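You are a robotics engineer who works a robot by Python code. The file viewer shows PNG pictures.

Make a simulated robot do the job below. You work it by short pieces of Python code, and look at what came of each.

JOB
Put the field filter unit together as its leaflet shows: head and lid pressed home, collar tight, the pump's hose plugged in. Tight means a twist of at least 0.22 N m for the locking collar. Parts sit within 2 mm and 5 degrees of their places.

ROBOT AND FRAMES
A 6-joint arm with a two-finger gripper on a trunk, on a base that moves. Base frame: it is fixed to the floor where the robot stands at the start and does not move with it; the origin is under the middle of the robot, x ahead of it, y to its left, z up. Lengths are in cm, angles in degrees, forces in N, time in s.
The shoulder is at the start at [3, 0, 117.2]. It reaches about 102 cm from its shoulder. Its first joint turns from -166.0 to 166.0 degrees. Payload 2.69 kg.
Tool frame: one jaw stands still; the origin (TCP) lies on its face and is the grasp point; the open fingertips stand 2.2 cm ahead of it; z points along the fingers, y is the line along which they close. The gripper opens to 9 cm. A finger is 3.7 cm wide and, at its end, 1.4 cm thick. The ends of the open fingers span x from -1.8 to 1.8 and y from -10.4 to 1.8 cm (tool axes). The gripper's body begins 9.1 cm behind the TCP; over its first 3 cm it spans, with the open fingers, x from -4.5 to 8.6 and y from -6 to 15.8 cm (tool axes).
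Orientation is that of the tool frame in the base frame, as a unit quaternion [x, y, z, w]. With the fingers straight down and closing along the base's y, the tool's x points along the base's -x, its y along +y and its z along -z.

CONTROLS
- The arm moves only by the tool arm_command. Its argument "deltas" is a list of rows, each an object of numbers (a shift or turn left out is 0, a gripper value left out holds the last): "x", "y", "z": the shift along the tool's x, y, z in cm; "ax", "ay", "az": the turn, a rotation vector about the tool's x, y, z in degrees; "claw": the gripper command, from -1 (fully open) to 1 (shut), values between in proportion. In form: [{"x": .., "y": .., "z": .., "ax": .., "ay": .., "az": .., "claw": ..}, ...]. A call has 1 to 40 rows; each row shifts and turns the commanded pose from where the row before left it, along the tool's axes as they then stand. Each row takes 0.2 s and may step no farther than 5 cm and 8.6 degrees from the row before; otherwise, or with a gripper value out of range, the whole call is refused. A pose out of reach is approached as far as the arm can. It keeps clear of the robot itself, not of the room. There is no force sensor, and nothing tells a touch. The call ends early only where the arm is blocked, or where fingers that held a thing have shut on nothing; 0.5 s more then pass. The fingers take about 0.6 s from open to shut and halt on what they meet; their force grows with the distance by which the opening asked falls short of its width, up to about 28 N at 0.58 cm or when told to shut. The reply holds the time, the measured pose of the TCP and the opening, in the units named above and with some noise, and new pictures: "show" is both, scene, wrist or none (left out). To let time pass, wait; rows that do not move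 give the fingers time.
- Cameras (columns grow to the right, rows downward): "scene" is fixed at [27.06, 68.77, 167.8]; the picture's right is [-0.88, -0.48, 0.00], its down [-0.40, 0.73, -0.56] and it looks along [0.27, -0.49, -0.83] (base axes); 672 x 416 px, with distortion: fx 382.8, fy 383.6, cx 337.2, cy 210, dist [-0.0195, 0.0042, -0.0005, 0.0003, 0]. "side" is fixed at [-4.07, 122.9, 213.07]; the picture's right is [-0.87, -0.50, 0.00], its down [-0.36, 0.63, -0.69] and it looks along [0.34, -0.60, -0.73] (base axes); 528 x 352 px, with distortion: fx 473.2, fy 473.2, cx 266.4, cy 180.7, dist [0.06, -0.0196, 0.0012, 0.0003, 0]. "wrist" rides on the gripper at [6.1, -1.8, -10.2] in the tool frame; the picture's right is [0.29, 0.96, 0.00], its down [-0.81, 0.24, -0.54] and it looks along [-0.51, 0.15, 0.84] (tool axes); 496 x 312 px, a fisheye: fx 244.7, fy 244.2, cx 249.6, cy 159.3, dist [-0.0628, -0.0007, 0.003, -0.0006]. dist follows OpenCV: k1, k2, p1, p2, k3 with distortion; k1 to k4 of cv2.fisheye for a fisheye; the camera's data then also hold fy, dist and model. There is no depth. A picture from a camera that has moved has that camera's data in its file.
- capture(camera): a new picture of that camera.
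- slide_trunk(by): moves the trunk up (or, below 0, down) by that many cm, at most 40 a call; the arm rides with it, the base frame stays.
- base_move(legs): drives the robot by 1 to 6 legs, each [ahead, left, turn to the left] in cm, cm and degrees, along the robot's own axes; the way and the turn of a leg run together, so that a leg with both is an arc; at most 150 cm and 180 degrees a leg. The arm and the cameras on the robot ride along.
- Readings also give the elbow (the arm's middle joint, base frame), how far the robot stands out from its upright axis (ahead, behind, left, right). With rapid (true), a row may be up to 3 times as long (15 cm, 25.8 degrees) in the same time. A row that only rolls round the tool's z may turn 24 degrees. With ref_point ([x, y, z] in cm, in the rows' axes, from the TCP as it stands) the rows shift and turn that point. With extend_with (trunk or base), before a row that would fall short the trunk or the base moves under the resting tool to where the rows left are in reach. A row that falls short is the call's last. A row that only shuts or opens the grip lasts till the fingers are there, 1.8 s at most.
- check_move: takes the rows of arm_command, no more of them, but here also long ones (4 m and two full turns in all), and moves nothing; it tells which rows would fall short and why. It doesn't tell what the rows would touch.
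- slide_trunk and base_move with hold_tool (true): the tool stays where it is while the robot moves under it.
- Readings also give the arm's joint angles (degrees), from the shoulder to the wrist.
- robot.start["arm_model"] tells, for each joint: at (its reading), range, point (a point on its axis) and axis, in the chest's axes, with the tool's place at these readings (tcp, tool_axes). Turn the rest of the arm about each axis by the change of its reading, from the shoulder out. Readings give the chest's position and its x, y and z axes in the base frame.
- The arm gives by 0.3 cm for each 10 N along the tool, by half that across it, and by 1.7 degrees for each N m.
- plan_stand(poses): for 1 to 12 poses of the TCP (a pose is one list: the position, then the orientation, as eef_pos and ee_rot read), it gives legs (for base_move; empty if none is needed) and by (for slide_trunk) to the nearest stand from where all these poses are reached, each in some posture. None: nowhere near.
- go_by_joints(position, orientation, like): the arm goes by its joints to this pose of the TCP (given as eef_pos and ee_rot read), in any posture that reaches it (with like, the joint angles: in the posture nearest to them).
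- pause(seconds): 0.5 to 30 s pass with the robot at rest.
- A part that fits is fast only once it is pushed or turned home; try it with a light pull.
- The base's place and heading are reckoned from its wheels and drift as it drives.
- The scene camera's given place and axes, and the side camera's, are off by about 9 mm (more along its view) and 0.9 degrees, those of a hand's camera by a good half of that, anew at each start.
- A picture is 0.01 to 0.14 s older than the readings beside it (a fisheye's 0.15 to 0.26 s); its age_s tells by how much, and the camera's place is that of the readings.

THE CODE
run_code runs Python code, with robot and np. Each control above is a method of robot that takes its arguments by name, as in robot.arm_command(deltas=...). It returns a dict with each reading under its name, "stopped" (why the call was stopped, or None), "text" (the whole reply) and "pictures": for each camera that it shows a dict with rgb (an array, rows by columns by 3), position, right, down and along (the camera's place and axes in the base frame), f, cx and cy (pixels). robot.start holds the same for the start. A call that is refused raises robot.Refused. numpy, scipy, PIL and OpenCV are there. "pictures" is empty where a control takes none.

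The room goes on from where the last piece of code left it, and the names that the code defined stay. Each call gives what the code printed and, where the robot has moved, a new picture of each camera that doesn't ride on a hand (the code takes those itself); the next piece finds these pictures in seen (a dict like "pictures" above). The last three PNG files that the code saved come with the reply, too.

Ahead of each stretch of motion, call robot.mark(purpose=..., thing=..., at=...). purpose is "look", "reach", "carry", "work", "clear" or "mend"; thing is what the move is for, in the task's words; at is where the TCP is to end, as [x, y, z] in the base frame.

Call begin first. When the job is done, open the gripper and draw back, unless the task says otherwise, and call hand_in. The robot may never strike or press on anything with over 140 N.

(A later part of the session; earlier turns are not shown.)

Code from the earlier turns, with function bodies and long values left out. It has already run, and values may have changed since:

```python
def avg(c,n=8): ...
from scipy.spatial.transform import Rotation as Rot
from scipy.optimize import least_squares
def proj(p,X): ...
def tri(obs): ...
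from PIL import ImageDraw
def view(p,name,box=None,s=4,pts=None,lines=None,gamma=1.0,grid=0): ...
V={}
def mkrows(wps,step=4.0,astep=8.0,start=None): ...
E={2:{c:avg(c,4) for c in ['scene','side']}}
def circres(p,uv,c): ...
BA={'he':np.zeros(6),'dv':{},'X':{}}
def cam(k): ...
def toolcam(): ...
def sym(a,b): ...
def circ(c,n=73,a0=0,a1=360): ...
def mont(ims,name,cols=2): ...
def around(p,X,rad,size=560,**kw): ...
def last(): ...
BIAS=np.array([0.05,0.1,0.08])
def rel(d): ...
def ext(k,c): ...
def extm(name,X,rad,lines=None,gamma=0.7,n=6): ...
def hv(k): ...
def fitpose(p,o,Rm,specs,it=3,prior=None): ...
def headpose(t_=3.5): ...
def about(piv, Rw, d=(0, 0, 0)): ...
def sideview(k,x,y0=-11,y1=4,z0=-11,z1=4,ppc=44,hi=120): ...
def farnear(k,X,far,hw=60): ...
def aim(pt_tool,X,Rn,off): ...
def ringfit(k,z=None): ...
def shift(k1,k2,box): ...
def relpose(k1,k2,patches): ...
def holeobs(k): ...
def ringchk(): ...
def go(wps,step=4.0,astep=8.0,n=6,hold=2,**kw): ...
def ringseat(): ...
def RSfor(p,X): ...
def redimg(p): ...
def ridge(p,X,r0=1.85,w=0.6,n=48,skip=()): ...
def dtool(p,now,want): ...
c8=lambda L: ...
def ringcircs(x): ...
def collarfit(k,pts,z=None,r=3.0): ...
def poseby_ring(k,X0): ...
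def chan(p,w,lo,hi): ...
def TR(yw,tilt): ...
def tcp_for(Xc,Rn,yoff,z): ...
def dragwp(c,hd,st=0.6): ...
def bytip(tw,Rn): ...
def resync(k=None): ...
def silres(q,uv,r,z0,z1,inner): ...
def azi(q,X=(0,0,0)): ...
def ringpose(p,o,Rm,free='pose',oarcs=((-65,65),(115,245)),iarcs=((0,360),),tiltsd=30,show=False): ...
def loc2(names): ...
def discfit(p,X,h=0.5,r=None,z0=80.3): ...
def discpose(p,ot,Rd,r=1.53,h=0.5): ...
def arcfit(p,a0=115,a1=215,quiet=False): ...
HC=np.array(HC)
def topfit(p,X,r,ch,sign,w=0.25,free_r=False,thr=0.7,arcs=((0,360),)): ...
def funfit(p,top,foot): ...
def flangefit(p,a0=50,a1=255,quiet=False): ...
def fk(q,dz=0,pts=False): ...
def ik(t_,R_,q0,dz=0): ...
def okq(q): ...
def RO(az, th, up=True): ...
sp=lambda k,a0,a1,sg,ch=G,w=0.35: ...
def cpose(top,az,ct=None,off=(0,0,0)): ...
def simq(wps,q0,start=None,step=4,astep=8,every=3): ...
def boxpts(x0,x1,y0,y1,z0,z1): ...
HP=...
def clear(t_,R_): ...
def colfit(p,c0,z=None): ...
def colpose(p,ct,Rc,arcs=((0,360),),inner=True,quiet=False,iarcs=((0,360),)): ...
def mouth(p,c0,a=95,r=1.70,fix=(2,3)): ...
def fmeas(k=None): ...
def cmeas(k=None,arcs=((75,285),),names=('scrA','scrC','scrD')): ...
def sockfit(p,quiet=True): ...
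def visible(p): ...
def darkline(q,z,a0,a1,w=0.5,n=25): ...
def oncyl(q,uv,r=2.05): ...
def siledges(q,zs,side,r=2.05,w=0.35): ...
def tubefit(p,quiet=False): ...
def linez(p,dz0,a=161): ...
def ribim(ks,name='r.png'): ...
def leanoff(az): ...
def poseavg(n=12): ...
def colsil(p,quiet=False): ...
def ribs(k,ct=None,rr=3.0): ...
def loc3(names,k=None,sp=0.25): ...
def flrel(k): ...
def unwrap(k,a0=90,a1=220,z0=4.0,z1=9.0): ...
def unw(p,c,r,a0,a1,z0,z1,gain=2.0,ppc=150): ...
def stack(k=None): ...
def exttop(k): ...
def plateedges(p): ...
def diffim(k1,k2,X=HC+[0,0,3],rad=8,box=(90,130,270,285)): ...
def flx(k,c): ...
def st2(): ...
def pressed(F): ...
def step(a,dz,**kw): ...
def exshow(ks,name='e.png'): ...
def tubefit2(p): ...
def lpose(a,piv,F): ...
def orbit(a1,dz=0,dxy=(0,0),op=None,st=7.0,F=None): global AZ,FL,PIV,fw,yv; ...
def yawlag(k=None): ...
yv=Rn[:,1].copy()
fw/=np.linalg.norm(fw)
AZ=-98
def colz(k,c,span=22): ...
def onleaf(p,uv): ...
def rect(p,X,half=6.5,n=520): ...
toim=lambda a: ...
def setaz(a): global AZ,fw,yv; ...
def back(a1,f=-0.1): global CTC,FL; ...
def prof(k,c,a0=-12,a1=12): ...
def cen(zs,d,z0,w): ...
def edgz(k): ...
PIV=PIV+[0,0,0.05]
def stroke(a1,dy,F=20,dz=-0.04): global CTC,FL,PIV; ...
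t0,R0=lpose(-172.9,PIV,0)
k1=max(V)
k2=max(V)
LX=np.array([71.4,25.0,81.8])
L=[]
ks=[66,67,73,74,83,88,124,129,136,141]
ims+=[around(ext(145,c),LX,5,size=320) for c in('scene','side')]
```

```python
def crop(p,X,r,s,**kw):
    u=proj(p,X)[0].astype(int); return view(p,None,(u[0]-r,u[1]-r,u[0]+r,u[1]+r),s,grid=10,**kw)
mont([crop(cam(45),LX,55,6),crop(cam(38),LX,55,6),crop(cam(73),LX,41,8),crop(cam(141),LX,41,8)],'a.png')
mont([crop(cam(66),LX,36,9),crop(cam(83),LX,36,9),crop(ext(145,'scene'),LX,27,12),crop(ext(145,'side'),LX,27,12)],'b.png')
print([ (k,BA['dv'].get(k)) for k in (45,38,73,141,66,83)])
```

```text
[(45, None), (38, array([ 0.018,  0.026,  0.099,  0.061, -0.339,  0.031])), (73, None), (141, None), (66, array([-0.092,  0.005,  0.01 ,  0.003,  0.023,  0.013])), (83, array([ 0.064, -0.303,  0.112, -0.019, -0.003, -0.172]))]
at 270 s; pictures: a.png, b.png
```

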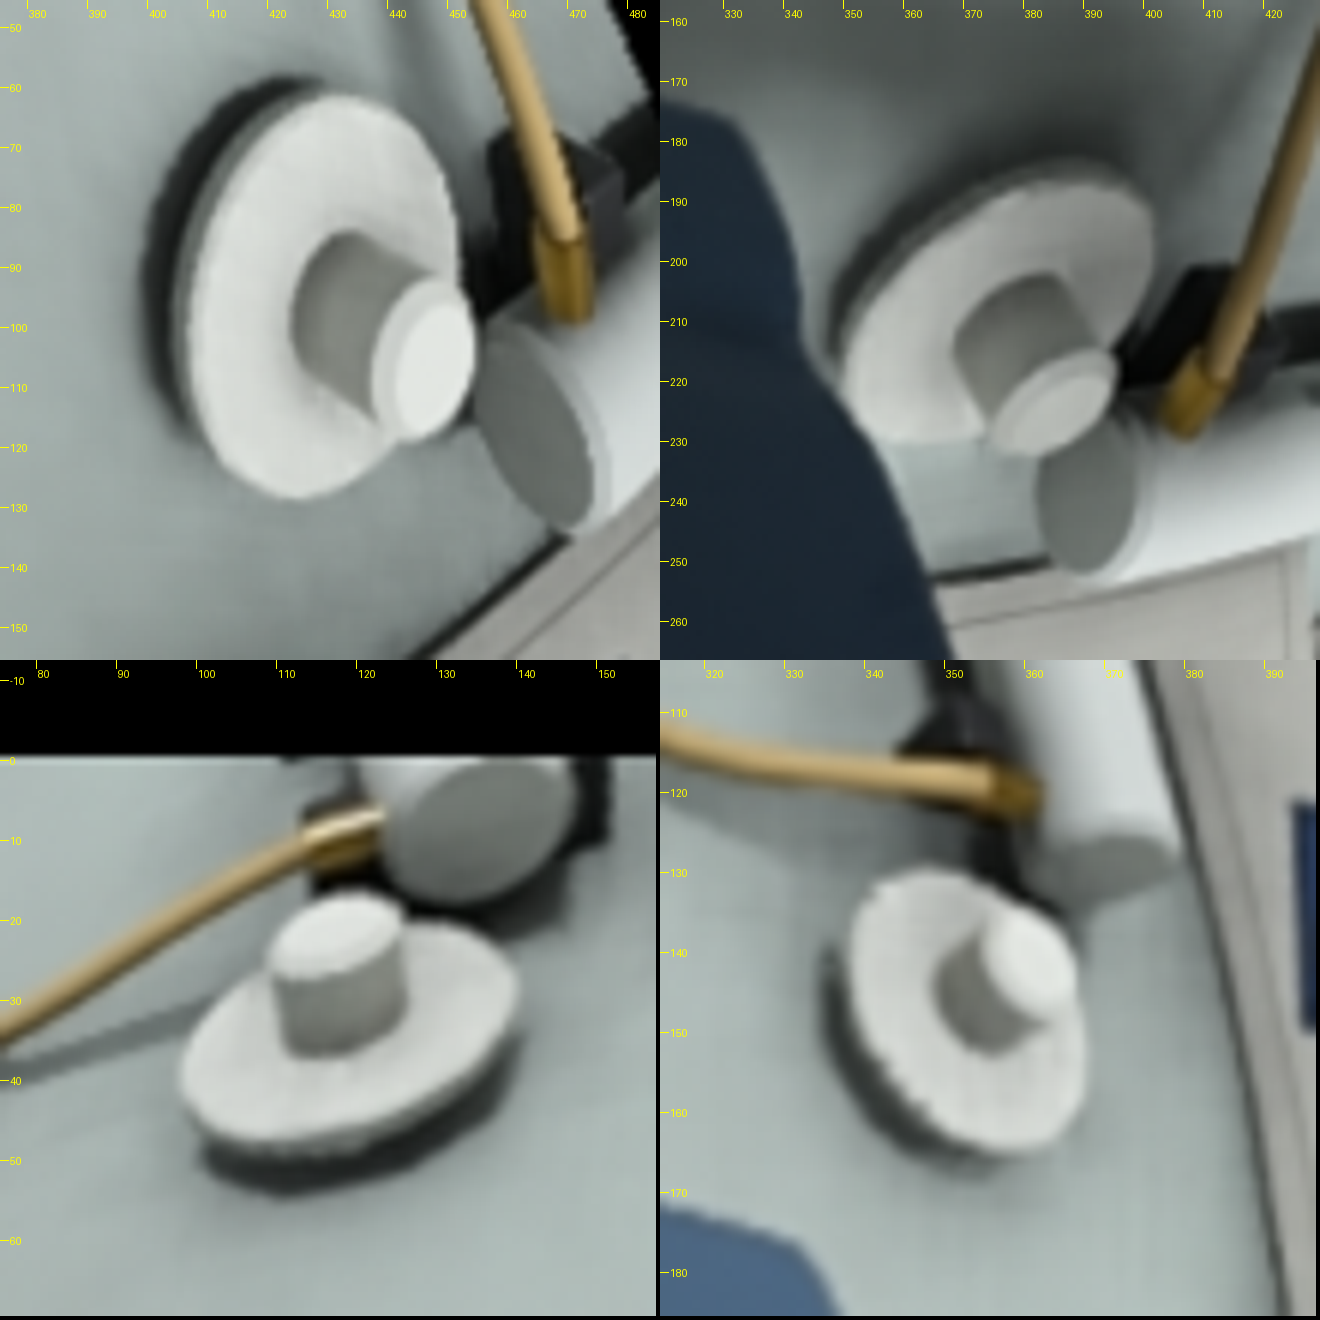

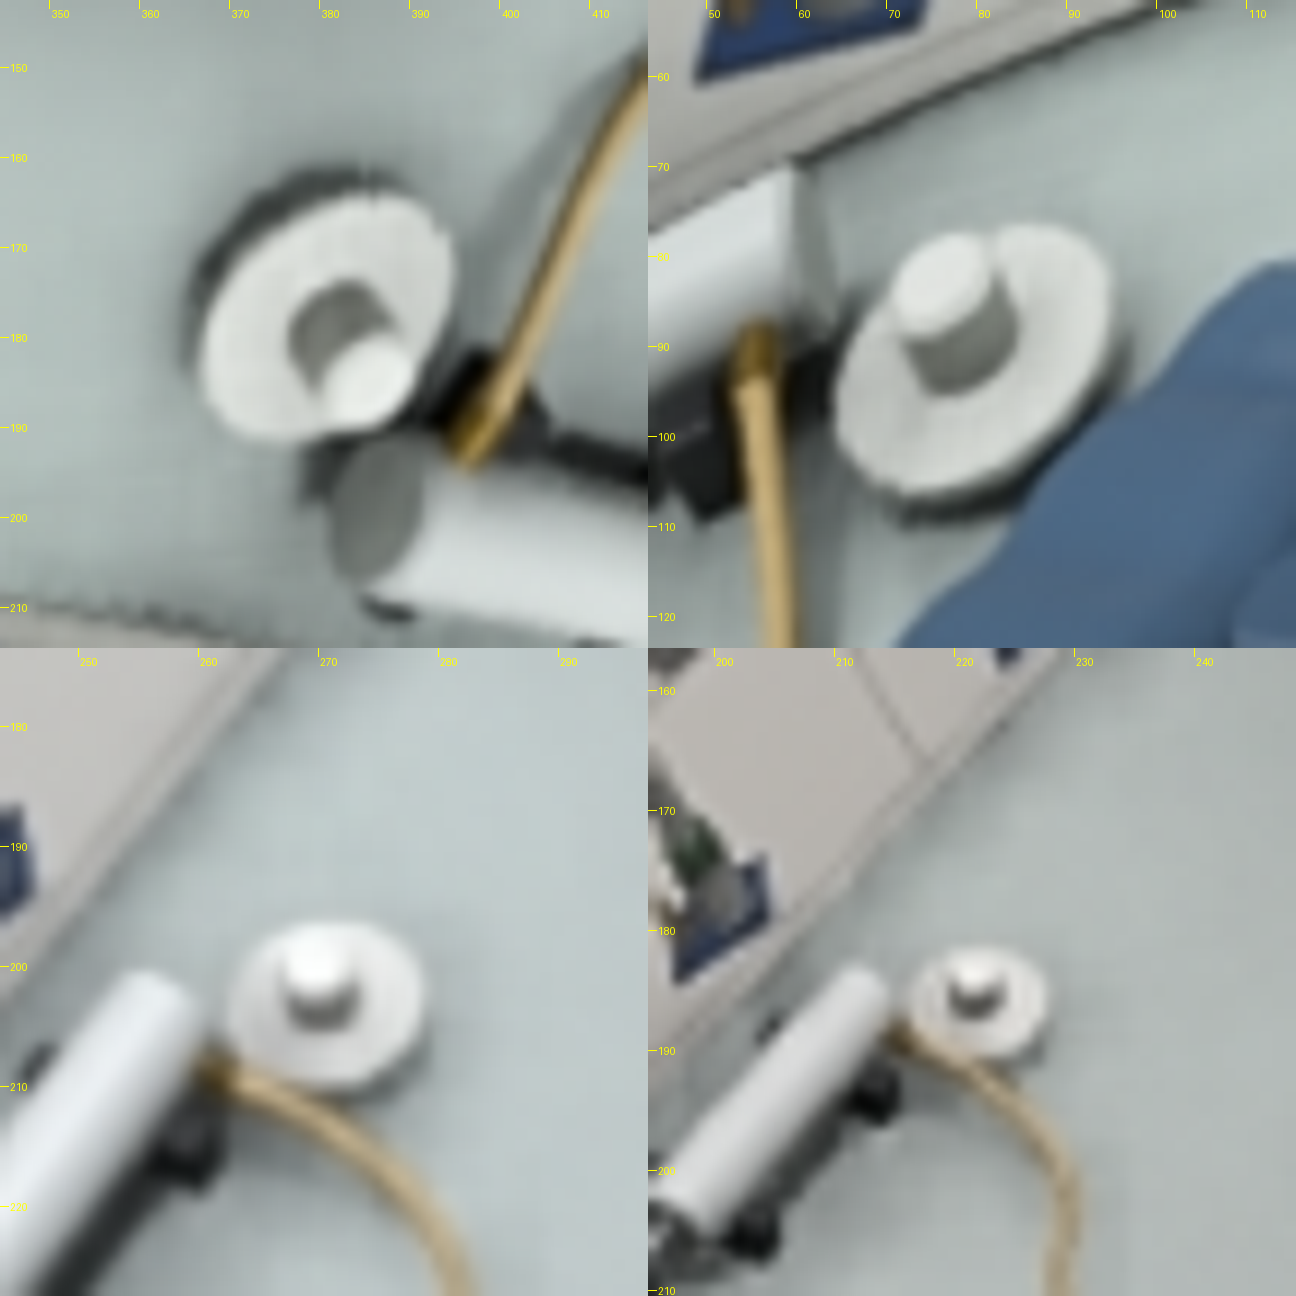

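```python
C_={k:cam(k) for k in (45,38,73,141,66,83)}; C_['s']=ext(145,'scene'); C_['d']=ext(145,'side')
kt={45:(447.3,106.7),38:(386.3,225),73:(117.3,21),141:(361.3,141.5),66:(385.9,185.8),83:(76,82.2),'s':(270,200.2),'d':(221.6,184.1)}
KT,res=tri([(C_[k],np.array(u)) for k,u in kt.items()]); print('knob top',KT,res)
pe={45:(464.5,118),38:(390.7,238),73:(135,9),141:(369.5,130),66:(386.3,199.2)}
PE,res=tri([(C_[k],np.array(u)) for k,u in pe.items()]); print('pump end',PE,res)
hf={45:(468.5,86),38:(411,218.5),73:(114,10.7),141:(355.7,118.7),66:(399,188.5),83:(55,93.5)}
HF,res=tri([(C_[k],np.array(u)) for k,u in hf.items()]); print('hose start',HF,res)
rim={45:[(431,61.3),(442,65),(449.5,75),(452,85),(421,65),(412,78),(407.3,97),(408,115),(414,125),(424,128.5),(433,126)],
38:[(386,186.3),(397,189),(401.7,198),(399,208),(370,191.5),(357,203),(350.5,218),(353,227.5),(363,230)],
73:[(98.3,40),(103,30),(128,20),(137,22.7),(140.3,28.5),(134,38.5),(120,45.8),(108,47.3)],
141:[(348,129.7),(340,134),(338.3,143),(342,155),(350,163),(358,164.8),(365,161),(367.7,152)],
66:[(386,164.3),(393,167),(395,173),(393,181),(377,191.3),(369,189),(367,182),(370,173),(377,167)],
83:[(86,76.5),(93,79.3),(95,86),(92,95),(84,103),(74,106),(66,102.5),(64.3,95),(67,87)]}
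s=least_squares(lambda c:np.concatenate([circres(C_[k],np.array(u,float),c) for k,u in rim.items()]),[71.4,25,81.5,2.3],loss='soft_l1'); print('rim',s.x,np.median(abs(s.fun)))
# per-view shifts, with the knob on the axis
base={45:[(433,83.7),(426,89),(423.7,100),(426,108)],38:[(382,201.8),(373,206),(368.5,214)],73:[(111,35.5),(117,37),(124,34)],141:[(348.7,144),(351,150),(356,152.8)],66:[(383,173.8),(378,176.5),(376.5,181)],83:[(76,95.5),(82,93),(84.5,88)]}
ks=list(rim)
def f(x):
    out=[]
    for i,k in enumerate(ks):
        d=x[6+3*i:9+3*i]; o=np.array([x[0],x[1],x[2]])+d
        out+=[circres(C_[k],np.array(rim[k],float),np.r_[o,x[3]])/0.3,circres(C_[k],np.array(base[k],float),np.r_[o,x[4]])/0.3,(proj(C_[k],o+[0,0,x[5]])[0]-kt[k])/0.3,d/0.2]
    return np.concatenate(out)
s=least_squares(f,np.r_[71.4,25,81.5,2.3,0.9,1.4,np.zeros(18)]); print(s.x[:6],s.x[6:].reshape(-1,3).round(2),np.median(abs(s.fun)))
LID=s.x[:6].copy()
```

```text
knob top [71.515 25.376 82.839] [array([-1.3,  1. ]), array([-2.5, -1.6]), array([-0.1, -1.3]), array([ 0.5, -2.6]), array([-0.5, -0.6]), array([-0.3,  1.6]), array([-0.2, -0. ]), array([ 0.1, -0.5])]
pump end [73.75  27.55  82.471] [array([-1.4,  0.8]), array([-2.1, -1.4]), array([-0.3, -1.7]), array([ 0.7, -1.9]), array([-0.2, -0.9])]
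hose start [71.507 28.48  82.602] [array([0.5, 0.4]), array([-1.3, -0.4]), array([ 0.3, -1.8]), array([ 0.4, -1.2]), array([-0.3, -0.3]), array([1.1, 1.3])]
rim [71.463 25.382 81.325  2.333] 0.8029235879462464
[71.577 25.412 81.178  2.36   0.821  1.64 ] [[-0.01  0.16 -0.04]
 [ 0.06  0.18  0.1 ]
 [-0.09 -0.16 -0.05]
 [ 0.09 -0.13 -0.3 ]
 [-0.07  0.03  0.11]
 [ 0.02 -0.07  0.17]] 0.6475179261357766
at 270 s; pictures: none, as the robot has not moved
```

```python
print([(k,V[k]['op']) for k in V if isinstance(k,int) and 'op' in V[k]])
print(sorted(k for k in E if isinstance(k,int)))
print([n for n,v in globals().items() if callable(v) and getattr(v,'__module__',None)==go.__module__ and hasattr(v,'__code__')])
```

```text
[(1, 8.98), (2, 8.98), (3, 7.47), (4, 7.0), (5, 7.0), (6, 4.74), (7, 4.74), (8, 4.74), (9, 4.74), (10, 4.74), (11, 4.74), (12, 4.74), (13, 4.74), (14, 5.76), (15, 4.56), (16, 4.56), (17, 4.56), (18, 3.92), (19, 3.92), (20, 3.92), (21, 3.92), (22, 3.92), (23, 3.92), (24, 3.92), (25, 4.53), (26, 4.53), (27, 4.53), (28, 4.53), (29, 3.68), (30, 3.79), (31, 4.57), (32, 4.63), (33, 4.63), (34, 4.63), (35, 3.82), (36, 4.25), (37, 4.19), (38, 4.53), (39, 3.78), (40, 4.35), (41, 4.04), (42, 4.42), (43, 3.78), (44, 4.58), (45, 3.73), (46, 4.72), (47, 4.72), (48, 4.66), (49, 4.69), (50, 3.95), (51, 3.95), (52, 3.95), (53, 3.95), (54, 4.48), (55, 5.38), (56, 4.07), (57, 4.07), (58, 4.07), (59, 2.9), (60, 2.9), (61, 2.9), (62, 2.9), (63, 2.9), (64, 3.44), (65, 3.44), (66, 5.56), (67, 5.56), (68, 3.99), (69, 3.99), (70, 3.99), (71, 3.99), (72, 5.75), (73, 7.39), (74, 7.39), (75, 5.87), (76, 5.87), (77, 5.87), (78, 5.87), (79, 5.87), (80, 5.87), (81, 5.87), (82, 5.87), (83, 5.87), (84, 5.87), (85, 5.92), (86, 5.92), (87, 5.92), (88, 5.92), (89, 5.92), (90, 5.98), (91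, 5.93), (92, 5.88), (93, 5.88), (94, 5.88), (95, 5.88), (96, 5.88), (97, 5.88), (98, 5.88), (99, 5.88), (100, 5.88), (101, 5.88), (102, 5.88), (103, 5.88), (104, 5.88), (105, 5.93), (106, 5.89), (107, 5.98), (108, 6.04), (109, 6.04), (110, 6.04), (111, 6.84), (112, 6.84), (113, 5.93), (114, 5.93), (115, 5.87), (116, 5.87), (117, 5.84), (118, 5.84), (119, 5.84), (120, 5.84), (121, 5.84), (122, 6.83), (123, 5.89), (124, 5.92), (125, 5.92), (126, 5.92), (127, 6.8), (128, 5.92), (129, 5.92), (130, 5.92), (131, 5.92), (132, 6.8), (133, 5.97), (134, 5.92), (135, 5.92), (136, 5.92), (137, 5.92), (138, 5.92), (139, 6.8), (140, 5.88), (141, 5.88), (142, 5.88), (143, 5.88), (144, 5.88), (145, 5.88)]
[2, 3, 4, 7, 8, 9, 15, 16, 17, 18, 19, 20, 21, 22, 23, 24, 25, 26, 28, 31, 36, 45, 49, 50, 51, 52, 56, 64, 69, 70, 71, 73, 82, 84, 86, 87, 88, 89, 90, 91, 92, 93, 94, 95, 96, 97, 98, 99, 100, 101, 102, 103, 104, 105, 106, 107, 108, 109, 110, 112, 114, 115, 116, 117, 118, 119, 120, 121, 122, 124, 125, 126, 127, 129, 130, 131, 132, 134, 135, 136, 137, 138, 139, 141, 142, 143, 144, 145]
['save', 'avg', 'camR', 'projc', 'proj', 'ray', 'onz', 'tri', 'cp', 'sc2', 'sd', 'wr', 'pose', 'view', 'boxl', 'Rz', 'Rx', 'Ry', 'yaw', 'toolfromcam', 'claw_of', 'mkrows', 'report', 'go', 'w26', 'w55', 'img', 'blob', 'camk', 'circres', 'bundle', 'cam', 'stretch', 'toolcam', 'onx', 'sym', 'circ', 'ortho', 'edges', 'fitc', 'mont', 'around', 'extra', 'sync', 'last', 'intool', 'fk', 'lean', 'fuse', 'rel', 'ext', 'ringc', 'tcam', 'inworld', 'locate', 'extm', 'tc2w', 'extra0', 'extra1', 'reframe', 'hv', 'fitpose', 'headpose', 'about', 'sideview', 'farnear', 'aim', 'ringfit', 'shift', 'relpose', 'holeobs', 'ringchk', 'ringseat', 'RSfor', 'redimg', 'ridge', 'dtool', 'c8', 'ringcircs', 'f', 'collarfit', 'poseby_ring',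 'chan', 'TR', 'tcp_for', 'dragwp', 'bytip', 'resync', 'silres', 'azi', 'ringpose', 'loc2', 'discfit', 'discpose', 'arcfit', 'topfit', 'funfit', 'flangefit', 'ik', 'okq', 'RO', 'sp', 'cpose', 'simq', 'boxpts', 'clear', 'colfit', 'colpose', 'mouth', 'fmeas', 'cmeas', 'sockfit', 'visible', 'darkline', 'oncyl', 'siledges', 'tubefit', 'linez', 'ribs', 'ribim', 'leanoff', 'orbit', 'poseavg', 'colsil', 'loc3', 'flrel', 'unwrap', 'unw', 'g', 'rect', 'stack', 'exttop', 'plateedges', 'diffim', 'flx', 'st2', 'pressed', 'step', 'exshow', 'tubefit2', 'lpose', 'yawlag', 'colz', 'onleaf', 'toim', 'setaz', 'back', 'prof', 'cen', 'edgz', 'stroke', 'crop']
at 270 s; pictures: none, as the robot has not moved
```

```python
ims=[]
for k in (2,73,127,66,68,61):
    im=view(cam(k),None,(0,60,330,312),s=2,gamma=0.6,grid=20); ImageDraw.Draw(im).text((300,30),f"{k} {V[k]['op']}",fill=(255,0,0)); ims.append(im)
mont(ims,'a.png')
print(HP.shape)
```

```text
(7649, 3)
at 270 s; pictures: a.png
```

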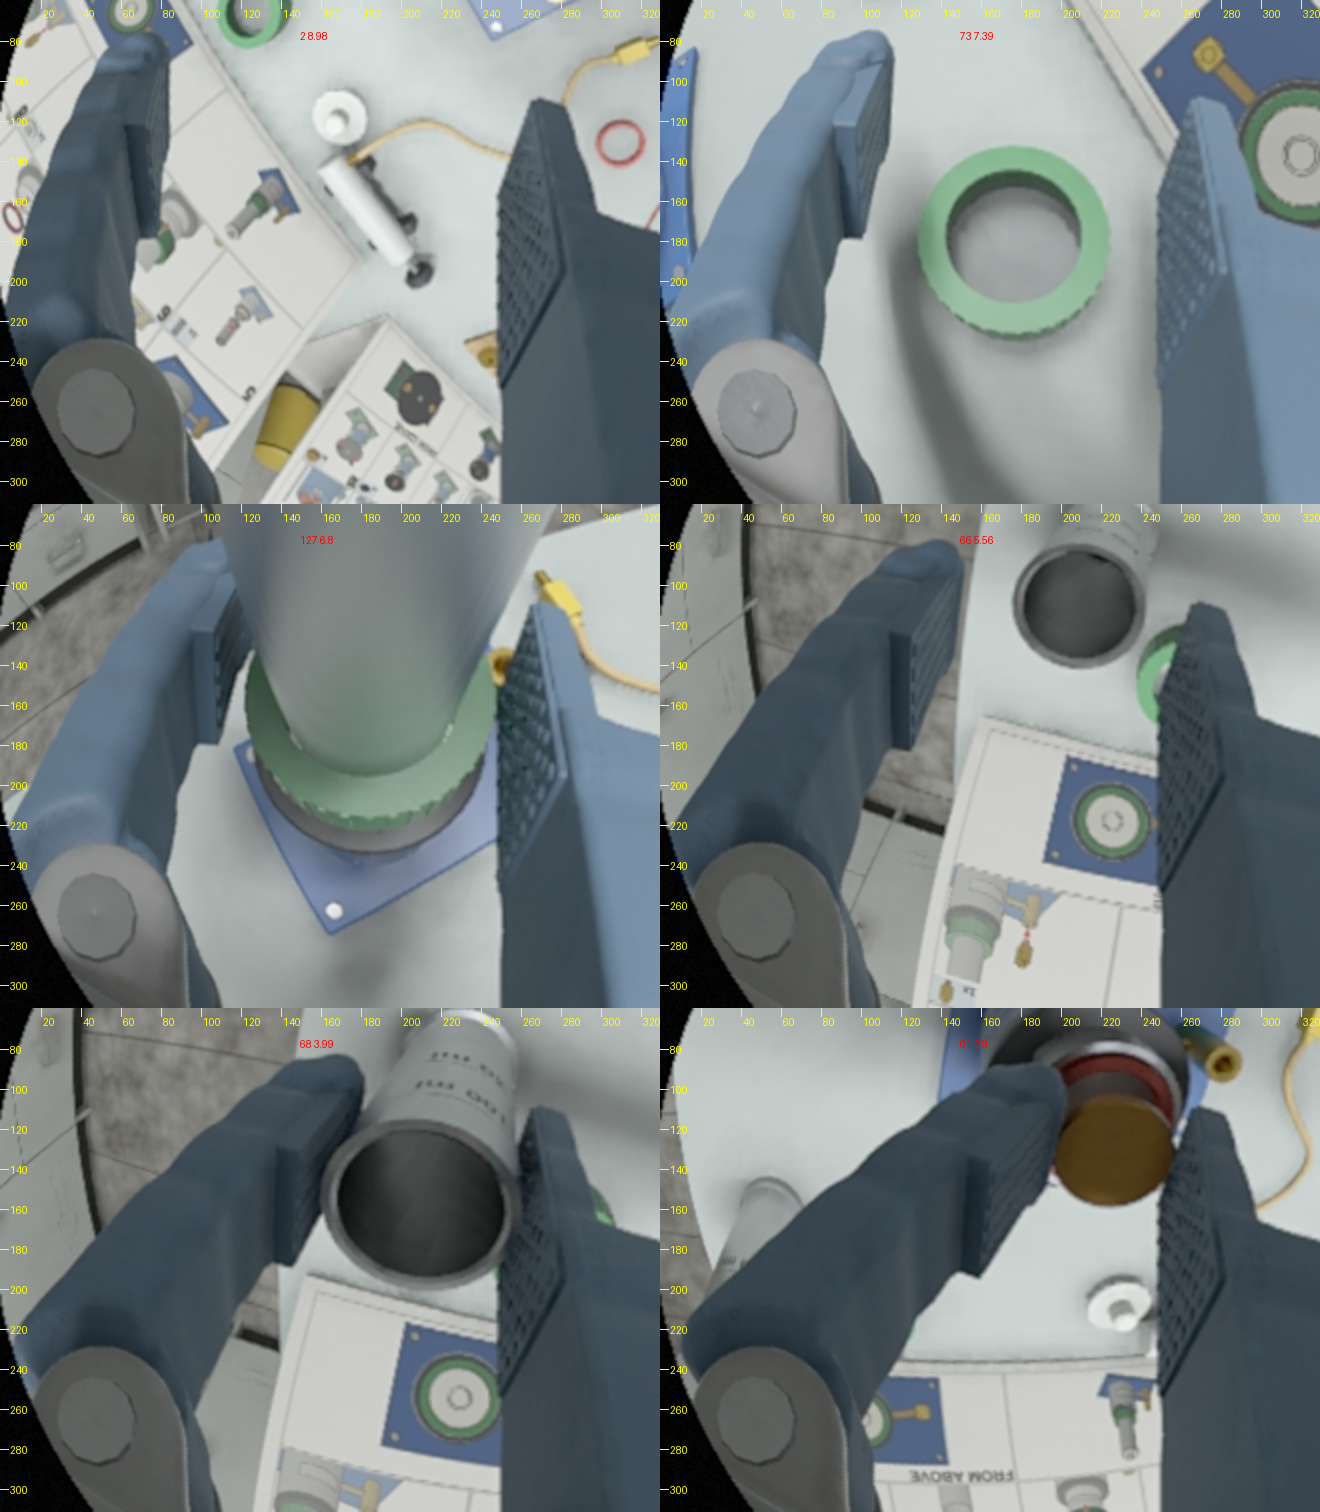

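```python
JO={8.98:[(72.5,123.5),(78.5,178),(81.5,94)],7.39:[(97.5,122.5),(101,179),(113,92)],5.56:[(125,126),(125,183),(147.5,97)],3.99:[(149,132),(145.5,188.5),(178.5,103.5)],2.9:[(165.5,138.5),(159,195),(200,111)]}
tp=toolcam(); ops=list(JO)
def jrot(P_,piv,a):
    c,s_=np.cos(np.radians(a)),np.sin(np.radians(a)); P_=np.atleast_2d(P_).astype(float); d=P_[:,1:]-piv
    return np.c_[P_[:,0],piv[0]+c*d[:,0]+s_*d[:,1],piv[1]-s_*d[:,0]+c*d[:,1]]
def f(x):
    piv=x[:2]; P_=np.array([[x[2],x[3],x[4]],[-x[2],x[3],x[4]],[x[5],x[6],x[7]]]); an=np.r_[x[8:11],0,x[11]]
    r=[(proj(tp,jrot(P_,piv,a))-(np.array(JO[o])-0.25)).ravel() for o,a in zip(ops,an)]
    r.append(proj(tp,[x[12],piv[0],piv[1]])[0]-[48,264.5]); r.append([(x[5]-x[2])/0.1])
    return np.concatenate(r)
s=least_squares(f,[-6,-7,1.6,-4.2,-2,1.6,-4,1,-35,-24,-11,8,2]); JX=s.x; print(JX.round(2),np.abs(s.fun).max())
P_=np.array([[JX[2],JX[3],JX[4]],JX[5:8]]); an=np.r_[JX[8:11],0,JX[11]]
for o,a in list(zip(ops,an))+[(None,a) for a in (12,16,18,20,24,28)]:
    Q=jrot(P_,JX[:2],a); print(o,round(a,1),Q[:,1:].round(2).tolist(),'pad tilt',np.degrees(np.arctan2(Q[1,1]-Q[0,1],Q[1,2]-Q[0,2])).round(1))
print('fixed pad',sym(np.array([281,195.5]),np.array([250,252]))[0],sym(np.array([269,109]),np.array([248.5,158]))[0])
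```

```text
[ -4.68  -8.56   1.32  -4.19  -2.86   1.23  -4.     0.43 -32.5  -21.49  -9.91   6.84   1.25] 1.3867487143160275
8.98 -32.5 [[-7.33, -3.49], [-8.94, -0.61]] pad tilt -29.2
7.39 -21.5 [[-6.31, -3.07], [-7.34, 0.06]] pad tilt -18.2
5.56 -9.9 [[-5.18, -2.86], [-5.56, 0.42]] pad tilt -6.6
3.99 0.0 [[-4.19, -2.86], [-4.0, 0.43]] pad tilt 3.3
2.9 6.8 [[-3.51, -2.96], [-2.93, 0.29]] pad tilt 10.1
None 12 [[-3.02, -3.09], [-2.15, 0.1]] pad tilt 15.3
None 16 [[-2.64, -3.22], [-1.55, -0.1]] pad tilt 19.3
None 18 [[-2.45, -3.29], [-1.25, -0.22]] pad tilt 21.3
None 20 [[-2.27, -3.37], [-0.97, -0.34]] pad tilt 23.3
None 24 [[-1.91, -3.55], [-0.4, -0.62]] pad tilt 27.3
None 28 [[-1.57, -3.76], [0.14, -0.94]] pad tilt 31.3
fixed pad [ 1.469  0.319 -4.676] [1.6   0.333 1.942]
at 270 s; pictures: none, as the robot has not moved
```

```python
for k in list(range(15,20))+list(range(27,47))+[56,57,58,59]:
    v=V[k]; Rc=v['Rc']; p=cam(k)
    print(k,v['op'],'cmd',v['tc'].round(2),'z act %.2f'%p['tt'][2],'y-axis up %.1f'%np.degrees(np.arcsin(Rc[2,1])),'x-axis up %.1f'%np.degrees(np.arcsin(Rc[2,0])),'yaw %.0f'%(np.degrees(np.arctan2(Rc[1,1],Rc[0,1]))-90),v['r']['chest axes'][2][:2])
print(BIAS)
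```

```text
15 4.56 cmd [50.6 38.3 85. ] z act 85.12 y-axis up -0.0 x-axis up 0.0 yaw 90 [0.0031, 0.0009]
16 4.56 cmd [50.87 38.1  82.38] z act 82.44 y-axis up 4.0 x-axis up 0.0 yaw 90 [0.0033, 0.001]
17 4.56 cmd [50.77 38.1  82.08] z act 82.29 y-axis up 4.0 x-axis up 0.0 yaw 90 [0.0032, 0.001]
18 3.92 cmd [50.77 38.1  82.08] z act 82.25 y-axis up 4.0 x-axis up 0.0 yaw 90 [0.0032, 0.0009]
19 3.92 cmd [50.77 37.6  85.58] z act 85.70 y-axis up 4.0 x-axis up 0.0 yaw 90 [0.0031, 0.0008]
27 4.53 cmd [65.8  14.88 83.79] z act 83.83 y-axis up 4.0 x-axis up -0.0 yaw 8 [0.0038, -0.0004]
28 4.53 cmd [66.21 14.62 82.2 ] z act 82.25 y-axis up 4.0 x-axis up -0.0 yaw 8 [0.0038, -0.0005]
29 3.68 cmd [66.21 14.62 82.2 ] z act 82.34 y-axis up 4.0 x-axis up -0.0 yaw 8 [0.0032, -0.0003]
30 3.79 cmd [66.21 14.62 86.2 ] z act 86.42 y-axis up 4.0 x-axis up -0.0 yaw 8 [0.0039, -0.0005]
31 4.57 cmd [66.2 14.7 81.9] z act 83.65 y-axis up 6.0 x-axis up -0.0 yaw 8 [-0.0007, 0.0007]
32 4.63 cmd [66.2 14.7 85.3] z act 85.53 y-axis up 6.0 x-axis up -0.0 yaw 8 [0.0041, -0.0005]
33 4.63 cmd [66.54 14.8  82.82] z act 82.92 y-axis up 6.0 x-axis up -0.0 yaw -10 [0.004, -0.0005]
34 4.63 cmd [66.59 14.85 81.92] z act 82.33 y-axis up 6.0 x-axis up -0.0 yaw -10 [0.0034, -0.0004]
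35 3.82 cmd [66.59 14.85 81.97] z act 82.45 y-axis up 6.0 x-axis up -0.0 yaw -10 [0.003, -0.0008]
36 4.25 cmd [66.6  14.8  82.05] z act 82.19 y-axis up 4.0 x-axis up -0.0 yaw -10 [0.0035, -0.0006]
37 4.19 cmd [66.67 15.25 83.15] z act 83.18 y-axis up 4.0 x-axis up -0.0 yaw -10 [0.004, -0.0004]
38 4.53 cmd [66.67 15.19 82.  ] z act 82.19 y-axis up 3.4 x-axis up -0.0 yaw -10 [0.0034, -0.0002]
39 3.78 cmd [66.67 15.19 82.  ] z act 82.33 y-axis up 3.4 x-axis up -0.0 yaw -10 [0.0031, -0.0006]
40 4.35 cmd [66.67 15.19 82.  ] z act 82.20 y-axis up 4.1 x-axis up -0.0 yaw -10 [0.0036, -0.0005]
41 4.04 cmd [66.67 15.19 82.  ] z act 82.26 y-axis up 4.1 x-axis up -0.0 yaw -10 [0.0034, -0.0006]
42 4.42 cmd [66.59 14.74 82.  ] z act 82.21 y-axis up 4.1 x-axis up -0.0 yaw -10 [0.0036, -0.0003]
43 3.78 cmd [66.59 14.74 82.  ] z act 82.35 y-axis up 4.1 x-axis up -0.0 yaw -10 [0.003, -0.0004]
44 4.58 cmd [67.86 14.32 82.08] z act 82.15 y-axis up 3.7 x-axis up -0.0 yaw -50 [0.0037, -0.0005]
45 3.73 cmd [67.86 14.32 82.08] z act 82.26 y-axis up 3.7 x-axis up -0.0 yaw -50 [0.0029, -0.0005]
46 4.72 cmd [61.98  9.38 82.33] z act 82.38 y-axis up 2.0 x-axis up -0.0 yaw -50 [0.0037, -0.0008]
56 4.07 cmd [55.28  3.95 83.4 ] z act 83.64 y-axis up 3.6 x-axis up -0.0 yaw -0 [0.0034, -0.0011]
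57 4.07 cmd [55.28 -1.8  82.15] z act 82.45 y-axis up 3.6 x-axis up -0.0 yaw -0 [0.0033, -0.0014]
58 4.07 cmd [55.28 -3.07 82.02] z act 82.50 y-axis up 11.0 x-axis up -0.0 yaw -0 [0.0033, -0.0015]
59 2.9 cmd [55.28 -3.32 82.03] z act 82.10 y-axis up 11.0 x-axis up -0.0 yaw -0 [0.0033, -0.0015]
[0.05 0.1  0.08]
at 270 s; pictures: none, as the robot has not moved
```

```python
LC=np.array([71.55,25.40,81.3]); RLD=TR(72,3.5); print(RLD.round(3))
tg=LC-RLD@np.array([0.0,-2.35-0.3,1.0]); tg[2]=82.2
def foot(t_,R_,op,z=1.0):
    f=lambda y0,y1:np.array([t_+R_@[x,y,z] for x,y in((-1.85,y0),(1.85,y0),(1.85,y1),(-1.85,y1),(-1.85,y0))])
    return [f(0,1.8),f(-op,-op-1.6)]
L=foot(tg,RLD,5.6)+[circ(np.r_[LC,2.35])]
mont([around(p,LC,8,size=440,lines=L) for p in (cam(2),ext(145,'scene'),cam(141),cam(66),cam(83),cam(45))],'a.png',cols=3)
q0=V[145]['r']['joint angles']
t0,R0=lpose(AZ,PIV,0); t1=t0+0.35*yv; t2=t1-6.5*fw+[0,0,3.0]
print(tg,t0,t2,clear(t1,R0),clear(t2,R0))
print(robot.start['arm_model'])
```

```text
[[-0.309 -0.949 -0.058]
 [-0.951  0.308  0.019]
 [ 0.     0.061 -0.998]]
[69.092 26.199 82.2  ] [54.247 14.304 91.827] [47.84  13.153 94.827] (np.float64(0.035628854519032416), np.float64(24.681504267366744)) (np.float64(2.4104394743084545), np.float64(31.769591533705437))
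{'at': [9.59, 29.18, 0.0, 89.83, 0.02, 60.87, -9.6], 'range': [[-164.0, 164.0], [-84.0, 118.0], [0.0, 0.0], [2.0, 147.0], [-164.0, 164.0], [-115.0, 115.0], [-172.0, 172.0]], 'point': [[2.68, 0.05, -17.24], [2.62, 0.06, 0.08], [8.44, -0.93, 10.72], [25.42, -3.8, 33.64], [37.65, -5.86, 31.33], [59.64, -9.58, 19.05], [59.68, -9.58, 12.05]], 'axis': [[0.0032, -0.0005, -1.0], [0.1666, 0.986, 0.0001], [0.0, 0.0, 0.0], [0.1666, 0.986, 0.0001], [0.8639, -0.146, -0.482], [0.1668, 0.986, 0.0003], [0.0055, -0.0006, -1.0]], 'slides': [False, False, False, False, False, False, False], 'tcp': [59.77, -9.59, -4.75], 'tool_axes': [[-1.0, -0.0001, -0.0055], [-0.0001, 1.0, -0.0006], [0.0055, -0.0006, -1.0]]}
at 270 s; pictures: a.png
```

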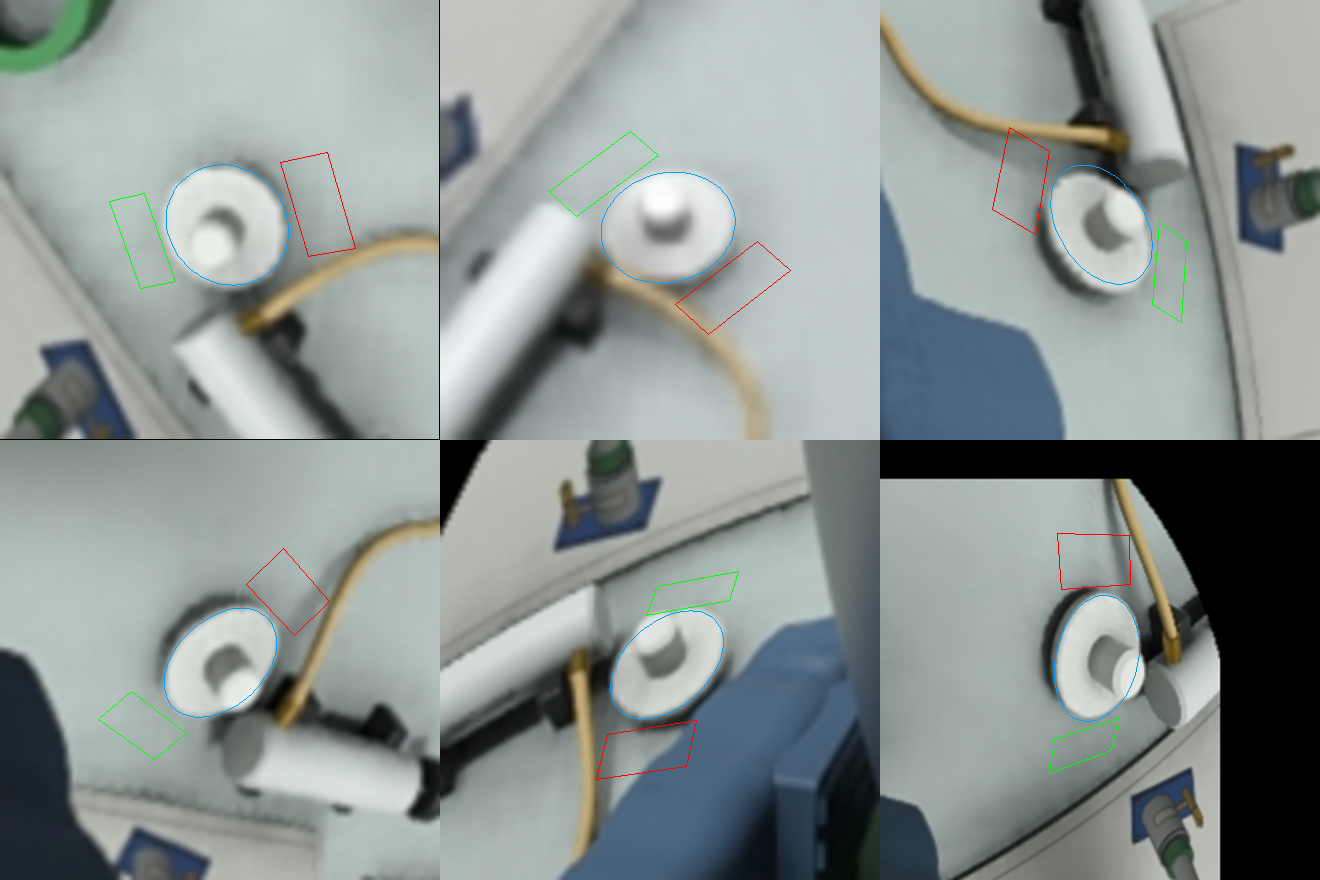

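```python
from scipy.interpolate import PchipInterpolator
RLD=TR(82,3.5); tg=LC-RLD@np.array([0.0,-2.35-0.35,1.0]); tg[2]=82.2; tpre=tg+[0,0,4.2]
q0=np.array(V[145]['r']['joint angles'])
qE,e=ik(tpre,RLD,[0,60,0,80,0,40,-80]); print(qE,e)
def jpath(ss,ts,ws,qs,N=400):
    P_=PchipInterpolator(ss,np.array(ts)); W=PchipInterpolator(ss,np.array(ws)); q=np.array(qs,float); out=[]
    for s_ in np.linspace(ss[0],ss[-1],N):
        q[4:]=W(s_); tt_=P_(s_)
        def g(x):
            qq=q.copy(); qq[[0,1,3]]=x; return fk(qq)[0]-tt_
        q[[0,1,3]]=least_squares(g,q[[0,1,3]]).x; out.append((tt_,fk(q)[1],q.copy()))
    return out
def thin(path,Ra,Rb,st=4.5,ast=8.3):
    N=len(path); ea=Rot.from_matrix(Ra@path[0][1].T).as_rotvec(); eb=Rot.from_matrix(Rb@path[-1][1].T).as_rotvec()
    path=[(t_,Rot.from_rotvec(ea+(eb-ea)*i/(N-1)).as_matrix()@R_,q) for i,(t_,R_,q) in enumerate(path)]
    out=[]; i0=0
    for i in range(1,N):
        if np.linalg.norm(path[i][0]-path[i0][0])>st or np.degrees(Rot.from_matrix(path[i][1]@path[i0][1].T).magnitude())>ast: out.append(path[i-1]); i0=i-1
    return out+[path[-1]]
qs,e=ik(t1,R0,q0); print(qs,e)
ss=[0,0.12,0.3,0.55,0.8,1.0]; fr=[0,0.04,0.25,0.6,0.93,1.0]
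ts=[t1,t1+[-1.5,-0.9,6],np.array([55.5,14.5,107.5]),np.array([64,20.5,105.5]),tpre+[0,-0.3,9],tpre]
path=jpath(ss,ts,[qs[4:]+(qE[4:]-qs[4:])*f for f in fr],qs); W=thin(path,R0,RLD); print(len(W))
for t_,R_,q in W: print(t_.round(1),q.round(0),okq(q),np.round(clear(t_,R_),1),'tilt %.0f'%np.degrees(np.arccos(-R_[2,2])))
print(HP.min(0),HP.max(0))
```

```text
[ -3.205  61.777   0.     71.506   0.919  50.176 -79.38 ] 2.1316282072803006e-14
[ 18.057  46.291   0.    138.021 155.929  60.907  -2.053] 1.2079226507921703e-13
33
[52.9 13.2 95.9] [ 21.  40.   0. 142. 153.  61.  -4.] True [ 0.  27.9] tilt 59
[52.9 13.1 99.8] [ 23.  35.   0. 143. 146.  60.  -7.] True [ 0.  29.7] tilt 62
[ 53.4  13.4 102.5] [ 24.  32.   0. 142. 140.  60. -10.] True [ 0.  30.5] tilt 64
[ 53.9  13.6 104.5] [ 26.  30.   0. 141. 134.  59. -13.] True [ 0.  30.9] tilt 66
[ 54.4  13.9 106. ] [ 27.  28.   0. 139. 129.  59. -16.] True [ 0.  31.1] tilt 67
[ 54.9  14.2 107. ] [ 27.  28.   0. 137. 123.  59. -18.] True [ 0.  31.1] tilt 67
[ 55.5  14.5 107.5] [ 28.  28.   0. 135. 118.  58. -21.] True [ 0.  30.7] tilt 67
[ 56.1  14.9 107.5] [ 28.  29.   0. 132. 112.  58. -24.] True [ 0.  30.1] tilt 67
[ 56.9  15.3 107.4] [ 28.  30.   0. 129. 107.  58. -27.] True [ 0.  29.4] tilt 66
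[ 57.6  15.8 107.3] [ 27.  30.   0. 126. 102.  57. -29.] True [ 0.  28.7] tilt 65
[ 58.5  16.4 107.1] [ 26.  31.   0. 123.  97.  57. -31.] True [ 0.  27.9] tilt 63
[ 59.3  16.9 107. ] [ 25.  32.   0. 120.  92.  57. -34.] True [ 0.  27.2] tilt 62
[ 60.   17.5 106.8] [ 24.  33.   0. 117.  88.  56. -36.] True [ 0.  26.5] tilt 60
[ 60.8  18.1 106.6] [ 23.  34.   0. 114.  84.  56. -38.] True [ 0.  25.8] tilt 58
[ 61.6  18.6 106.4] [ 22.  35.   0. 110.  79.  56. -40.] True [ 0.7 25. ] tilt 56
[ 62.3  19.2 106.2] [ 21.  36.   0. 107.  75.  55. -43.] True [ 2.1 23.9] tilt 54
[ 63.   19.7 105.9] [ 20.  37.   0. 105.  70.  55. -45.] True [ 3.5 22.7] tilt 52
[ 63.6  20.2 105.7] [ 18.  37.   0. 102.  66.  55. -47.] True [ 4.7 21.5] tilt 49
[ 64.2  20.6 105.4] [ 17.  38.   0. 100.  62.  54. -49.] True [ 4.6 20.4] tilt 46
[ 64.7  21.1 105. ] [ 16.  39.   0.  97.  57.  54. -51.] True [ 4.5 19.3] tilt 43
[ 65.2  21.6 104.5] [ 14.  40.   0.  95.  52.  54. -54.] True [ 4.8 18.1] tilt 40
[ 65.7  22.  103.9] [ 13.  41.   0.  92.  48.  53. -56.] True [ 5.1 17. ] tilt 37
[ 66.2  22.5 103.2] [ 11.  41.   0.  90.  44.  53. -58.] True [ 5.3 15.8] tilt 34
[ 66.6  22.9 102.5] [ 10.  43.   0.  88.  40.  53. -60.] True [ 5.5 14.7] tilt 31
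[ 67.1  23.4 101.6] [  8.  44.   0.  86.  35.  53. -63.] True [ 5.5 13.5] tilt 27
[ 67.6  23.9 100.7] [  7.  45.   0.  84.  30.  52. -65.] True [ 5.4 12.3] tilt 23
[68.  24.4 99.6] [  5.  46.   0.  82.  25.  52. -67.] True [ 5.7 11.1] tilt 20
[68.5 24.8 98.4] [  3.  48.   0.  80.  20.  52. -70.] True [ 6.4 10. ] tilt 16
[68.8 25.2 96.9] [  1.  50.   0.  79.  16.  51. -72.] True [7.1 8.8] tilt 12
[68.9 25.5 94.8] [ -0.  52.   0.  77.  11.  51. -75.] True [5.9 7.5] tilt 8
[68.9 25.6 91.9] [ -2.  55.   0.  75.   6.  50. -77.] True [4.9 6. ] tilt 4
[68.9 25.8 87.5] [ -3.  61.   0.  72.   1.  50. -79.] True [4.1 3.8] tilt 3
[68.9 25.8 86.4] [ -3.  62.   0.  72.   1.  50. -79.] True [4.1 3.2] tilt 3
[ -5.5  -8.5 -29. ] [ 9.  15.8  2.2]
at 270 s; pictures: none, as the robot has not moved
```

```python
def jpath(ss,ts,ws,qs,ref=np.zeros(3),N=400):
    P_=PchipInterpolator(ss,np.array(ts)); W=PchipInterpolator(ss,np.array(ws)); q=np.array(qs,float); out=[]
    for s_ in np.linspace(ss[0],ss[-1],N):
        q[4:]=W(s_); tt_=P_(s_)
        def g(x):
            qq=q.copy(); qq[[0,1,3]]=x; a,b=fk(qq); return a+b@ref-tt_
        q[[0,1,3]]=least_squares(g,q[[0,1,3]]).x; out.append((*fk(q),q.copy()))
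    return out
ref=np.array([-0.6,-3.2,-0.3]); c0=t1+R0@ref; c1=tpre+RLD@ref
ss=[0,0.06,0.16,0.32,0.55,0.8,1.0]; fr=[0,0.01,0.10,0.3,0.6,0.95,1.0]
ts=[c0,c0+[-2.2,-0.3,3.0],c0+[-3.6,-1.2,9],np.array([52.5,16,107]),np.array([64,22,106]),c1+[0,0,9],c1]
ws=np.array([qs[4:]+(qE[4:]-qs[4:])*f for f in fr]); ws[:,1]-=[0,3,12,18,14,2,0]
path=jpath(ss,ts,ws,qs,ref); W=thin(path,R0,RLD); print(len(W))
for t_,R_,q in W: print(t_.round(1),q.round(0),okq(q),np.round(clear(t_,R_),1),'tilt %.0f'%np.degrees(np.arccos(-R_[2,2])))
print([round(clear(a,b)[0],2) for a,b,q in path[:120:6]])
Wd=t1+HP@R0.T; rr=np.hypot(Wd[:,0]-HC[0],Wd[:,1]-HC[1]); i=np.argmin(np.hypot(np.clip(rr-2.1,0,None),np.clip(Wd[:,2]-102.3,0,None))); print(HP[i],Wd[i]); i=np.argmin(np.hypot(np.clip(rr-3.5,0,None),np.clip(Wd[:,2]-89,0,None))); print(HP[i],Wd[i])
```

```text
33
[51.9 13.6 95.5] [ 20.  39.   0. 143. 154.  57.  -3.] True [ 0.6 28.5] tilt 56
[51.4 13.2 98.8] [ 22.  32.   0. 144. 148.  52.  -6.] True [ 0.7 30.5] tilt 55
[ 51.3  13.2 101. ] [ 23.  28.   0. 144. 142.  49.  -9.] True [ 0.8 31.6] tilt 55
[ 51.7  13.5 102.9] [ 23.  25.   0. 143. 137.  46. -12.] True [ 0.7 32.4] tilt 55
[ 52.1  13.8 104.7] [ 24.  23.   0. 142. 131.  44. -14.] True [ 1.3 32.7] tilt 56
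[ 52.7  14.2 106.3] [ 24.  21.   0. 140. 127.  43. -17.] True [ 1.1 32.9] tilt 56
[ 53.3  14.6 107.5] [ 23.  19.   0. 139. 122.  41. -19.] True [ 0.8 32.9] tilt 56
[ 53.8  15.  108.5] [ 23.  18.   0. 137. 117.  40. -21.] True [ 0.6 32.8] tilt 55
[ 54.5  15.5 109.1] [ 23.  18.   0. 135. 112.  40. -24.] True [ 0.5 32.5] tilt 55
[ 55.1  16.  109.3] [ 22.  19.   0. 133. 107.  40. -26.] True [ 0.1 32. ] tilt 54
[ 55.9  16.8 109.3] [ 22.  19.   0. 131. 102.  40. -29.] True [ 0.  31.2] tilt 53
[ 56.8  17.6 109.3] [ 21.  21.   0. 128.  98.  40. -31.] True [ 0.  30.4] tilt 52
[ 57.8  18.6 109.2] [ 19.  22.   0. 126.  93.  40. -33.] True [ 0.  29.5] tilt 51
[ 58.8  19.7 109.1] [ 18.  23.   0. 123.  89.  40. -36.] True [ 0.  28.6] tilt 50
[ 59.9  20.8 108.9] [ 16.  24.   0. 120.  84.  40. -38.] True [ 0.2 27.6] tilt 49
[ 60.9  21.9 108.7] [ 15.  26.   0. 117.  80.  40. -40.] True [ 0.6 26.7] tilt 47
[ 61.8  22.9 108.4] [ 13.  27.   0. 114.  75.  40. -42.] True [ 1.6 25.8] tilt 46
[ 62.7  23.8 108.1] [ 12.  28.   0. 111.  70.  40. -45.] True [ 2.9 24.3] tilt 44
[ 63.4  24.6 107.7] [ 11.  30.   0. 108.  66.  40. -47.] True [ 4.3 22.9] tilt 42
[ 64.   25.1 107.3] [ 10.  31.   0. 106.  61.  41. -49.] True [ 5.8 21.7] tilt 40
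[ 64.4  25.6 106.7] [  9.  32.   0. 104.  56.  41. -52.] True [ 6.  20.5] tilt 37
[ 64.9  25.9 105.9] [  8.  33.   0. 101.  51.  41. -54.] True [ 5.6 19.2] tilt 35
[ 65.4  26.2 105.1] [  7.  35.   0.  99.  47.  42. -57.] True [ 5.3 17.9] tilt 32
[ 65.8  26.4 104.2] [  6.  37.   0.  96.  42.  43. -59.] True [ 5.5 16.7] tilt 30
[ 66.3  26.6 103.3] [  5.  38.   0.  94.  37.  43. -61.] True [ 5.8 15.4] tilt 27
[ 66.7  26.7 102.3] [  4.  40.   0.  91.  33.  44. -63.] True [ 5.8 14.2] tilt 24
[ 67.2  26.7 101.1] [  3.  42.   0.  89.  28.  45. -66.] True [ 5.7 12.9] tilt 21
[67.7 26.7 99.9] [  1.  44.   0.  86.  23.  46. -68.] True [ 5.9 11.6] tilt 17
[68.2 26.7 98.6] [  0.  46.   0.  84.  18.  47. -71.] True [ 6.5 10.3] tilt 14
[68.7 26.6 97.1] [ -1.  48.   0.  81.  13.  48. -73.] True [7.5 9. ] tilt 10
[69.  26.3 94.8] [ -2.  52.   0.  78.   8.  49. -76.] True [6.1 7.5] tilt 6
[68.9 25.9 90.6] [ -3.  57.   0.  75.   3.  50. -78.] True [4.6 5.4] tilt 3
[68.9 25.8 86.4] [ -3.  62.   0.  72.   1.  50. -79.] True [4.1 3.2] tilt 3
[np.float64(0.04), np.float64(0.68), np.float64(0.68), np.float64(0.67), np.float64(0.67), np.float64(0.63), np.float64(0.63), np.float64(0.66), np.float64(0.74), np.float64(0.88), np.float64(0.83), np.float64(0.61), np.float64(0.71), np.float64(0.96), np.float64(1.33), np.float64(1.21), np.float64(1.0), np.float64(0.8), np.float64(0.56), np.float64(0.67)]
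[-0.95  -6.    -0.031] [53.009 19.843 91.047]
[-1.9  0.   2.2] [55.094 14.056 89.036]
at 270 s; pictures: none, as the robot has not moved
```

```python
ss=[0,0.06,0.16,0.30,0.55,0.8,1.0]; fr=[0,0.01,0.09,0.27,0.6,0.95,1.0]
ts=[c0,c0+[-2.4,-0.3,3.0],c0+[-4.0,-1.1,9.5],np.array([53,16.5,111]),np.array([65,22.5,108]),c1+[0,0,9],c1]
ws=np.array([qs[4:]+(qE[4:]-qs[4:])*f for f in fr]); ws[:,1]-=[0,3,12,18,14,2,0]
path=jpath(ss,ts,ws,qs,ref,N=700); W=thin(path,R0,RLD); print(len(W))
print([round(float(clear(a,b)[0]),1) for a,b,q in W],all(okq(q) for a,b,q in W),max(q[3] for a,b,q in path))
wps=[(t0,R0,None),(t0,R0,6.8),(t1+[0,0,0.3],R0,None)]+[(a,b,5.7 if i==24 else None) for i,(a,b,q) in enumerate(W)]
rows,_,_=mkrows(wps,4.8,8.5); print(len(rows),robot.check_move(deltas=rows)['text'])
```

```text
33
[0.7, 0.9, 0.7, 1.5, 1.5, 2.1, 2.8, 3.2, 3.3, 3.1, 3.0, 2.8, 2.7, 3.1, 3.4, 3.8, 4.5, 5.4, 6.4, 7.6, 7.3, 6.7, 6.4, 6.6, 6.7, 6.5, 6.2, 6.4, 7.0, 6.9, 5.3, 4.2, 4.1] True 144.85201807121533
36 every row is in reach
at 270 s; pictures: scene, side
```

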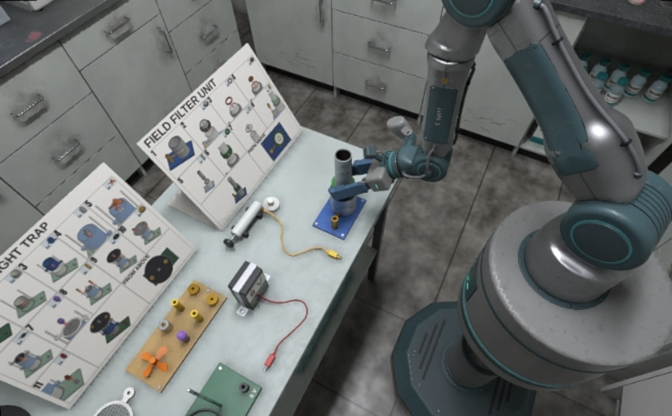

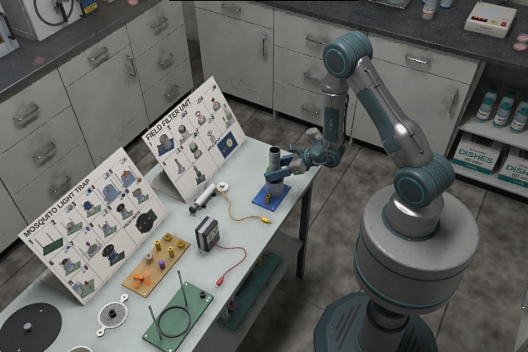

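```python
robot.mark(purpose='clear',thing='locking collar',at=[float(x) for x in wps[3][0]])
go(wps[:4],step=4.8,astep=8.5,hold=0,n=2)
robot.mark(purpose='reach',thing='lid',at=[float(x) for x in tg])
go(wps[4:],step=4.8,astep=8.5,hold=1)
k=max(V); p=last(); view(p,'w.png',s=2.5,gamma=0.9,lines=[circ(np.r_[LC,2.35]),circ(np.r_[LC+[0,0,1.6],0.7])]+foot(tg,RLD,5.7))
extm('e.png',LC+[0,0,3],9); exttop(k); edgz(k)
```

```text
V146 time 271.7 stopped=None op=6.79 cmd=[51.717 13.616 95.492] model=[51.767 13.649 95.566] cam-model=[-0.205 -0.186 -0.046] read-model=[-0.117 -0.139 -0.356] rot err=[ 0.151 -0.329  0.542] J=[20.5, 38.5, 0.0, 143.5, 152.7, 57.7, -3.3] trunk=[-24.0, 30.0]
   lean [0.003, -0.0007, 1.0]
V147 time 279.2 stopped=None op=5.67 cmd=[68.942 25.767 86.4  ] model=[69.087 25.884 86.403] cam-model=[-0.405  0.026  0.199] read-model=[-0.277 -0.144  0.237] rot err=[ 0.233 -0.475  0.308] J=[-3.2, 60.2, 0.0, 74.0, 1.1, 48.6, -79.9] trunk=[-24.0, 30.0]
   lean [0.0041, 0.0002, 1.0]
147 funnel mouth px [[342.94, 154.89], [274.59, 149.66]]
scene 147 [87.75 89.82 92.19]
side 147 [87.95 89.66 93.08]
at 279 s; pictures: scene, side, w.png, e.png
```

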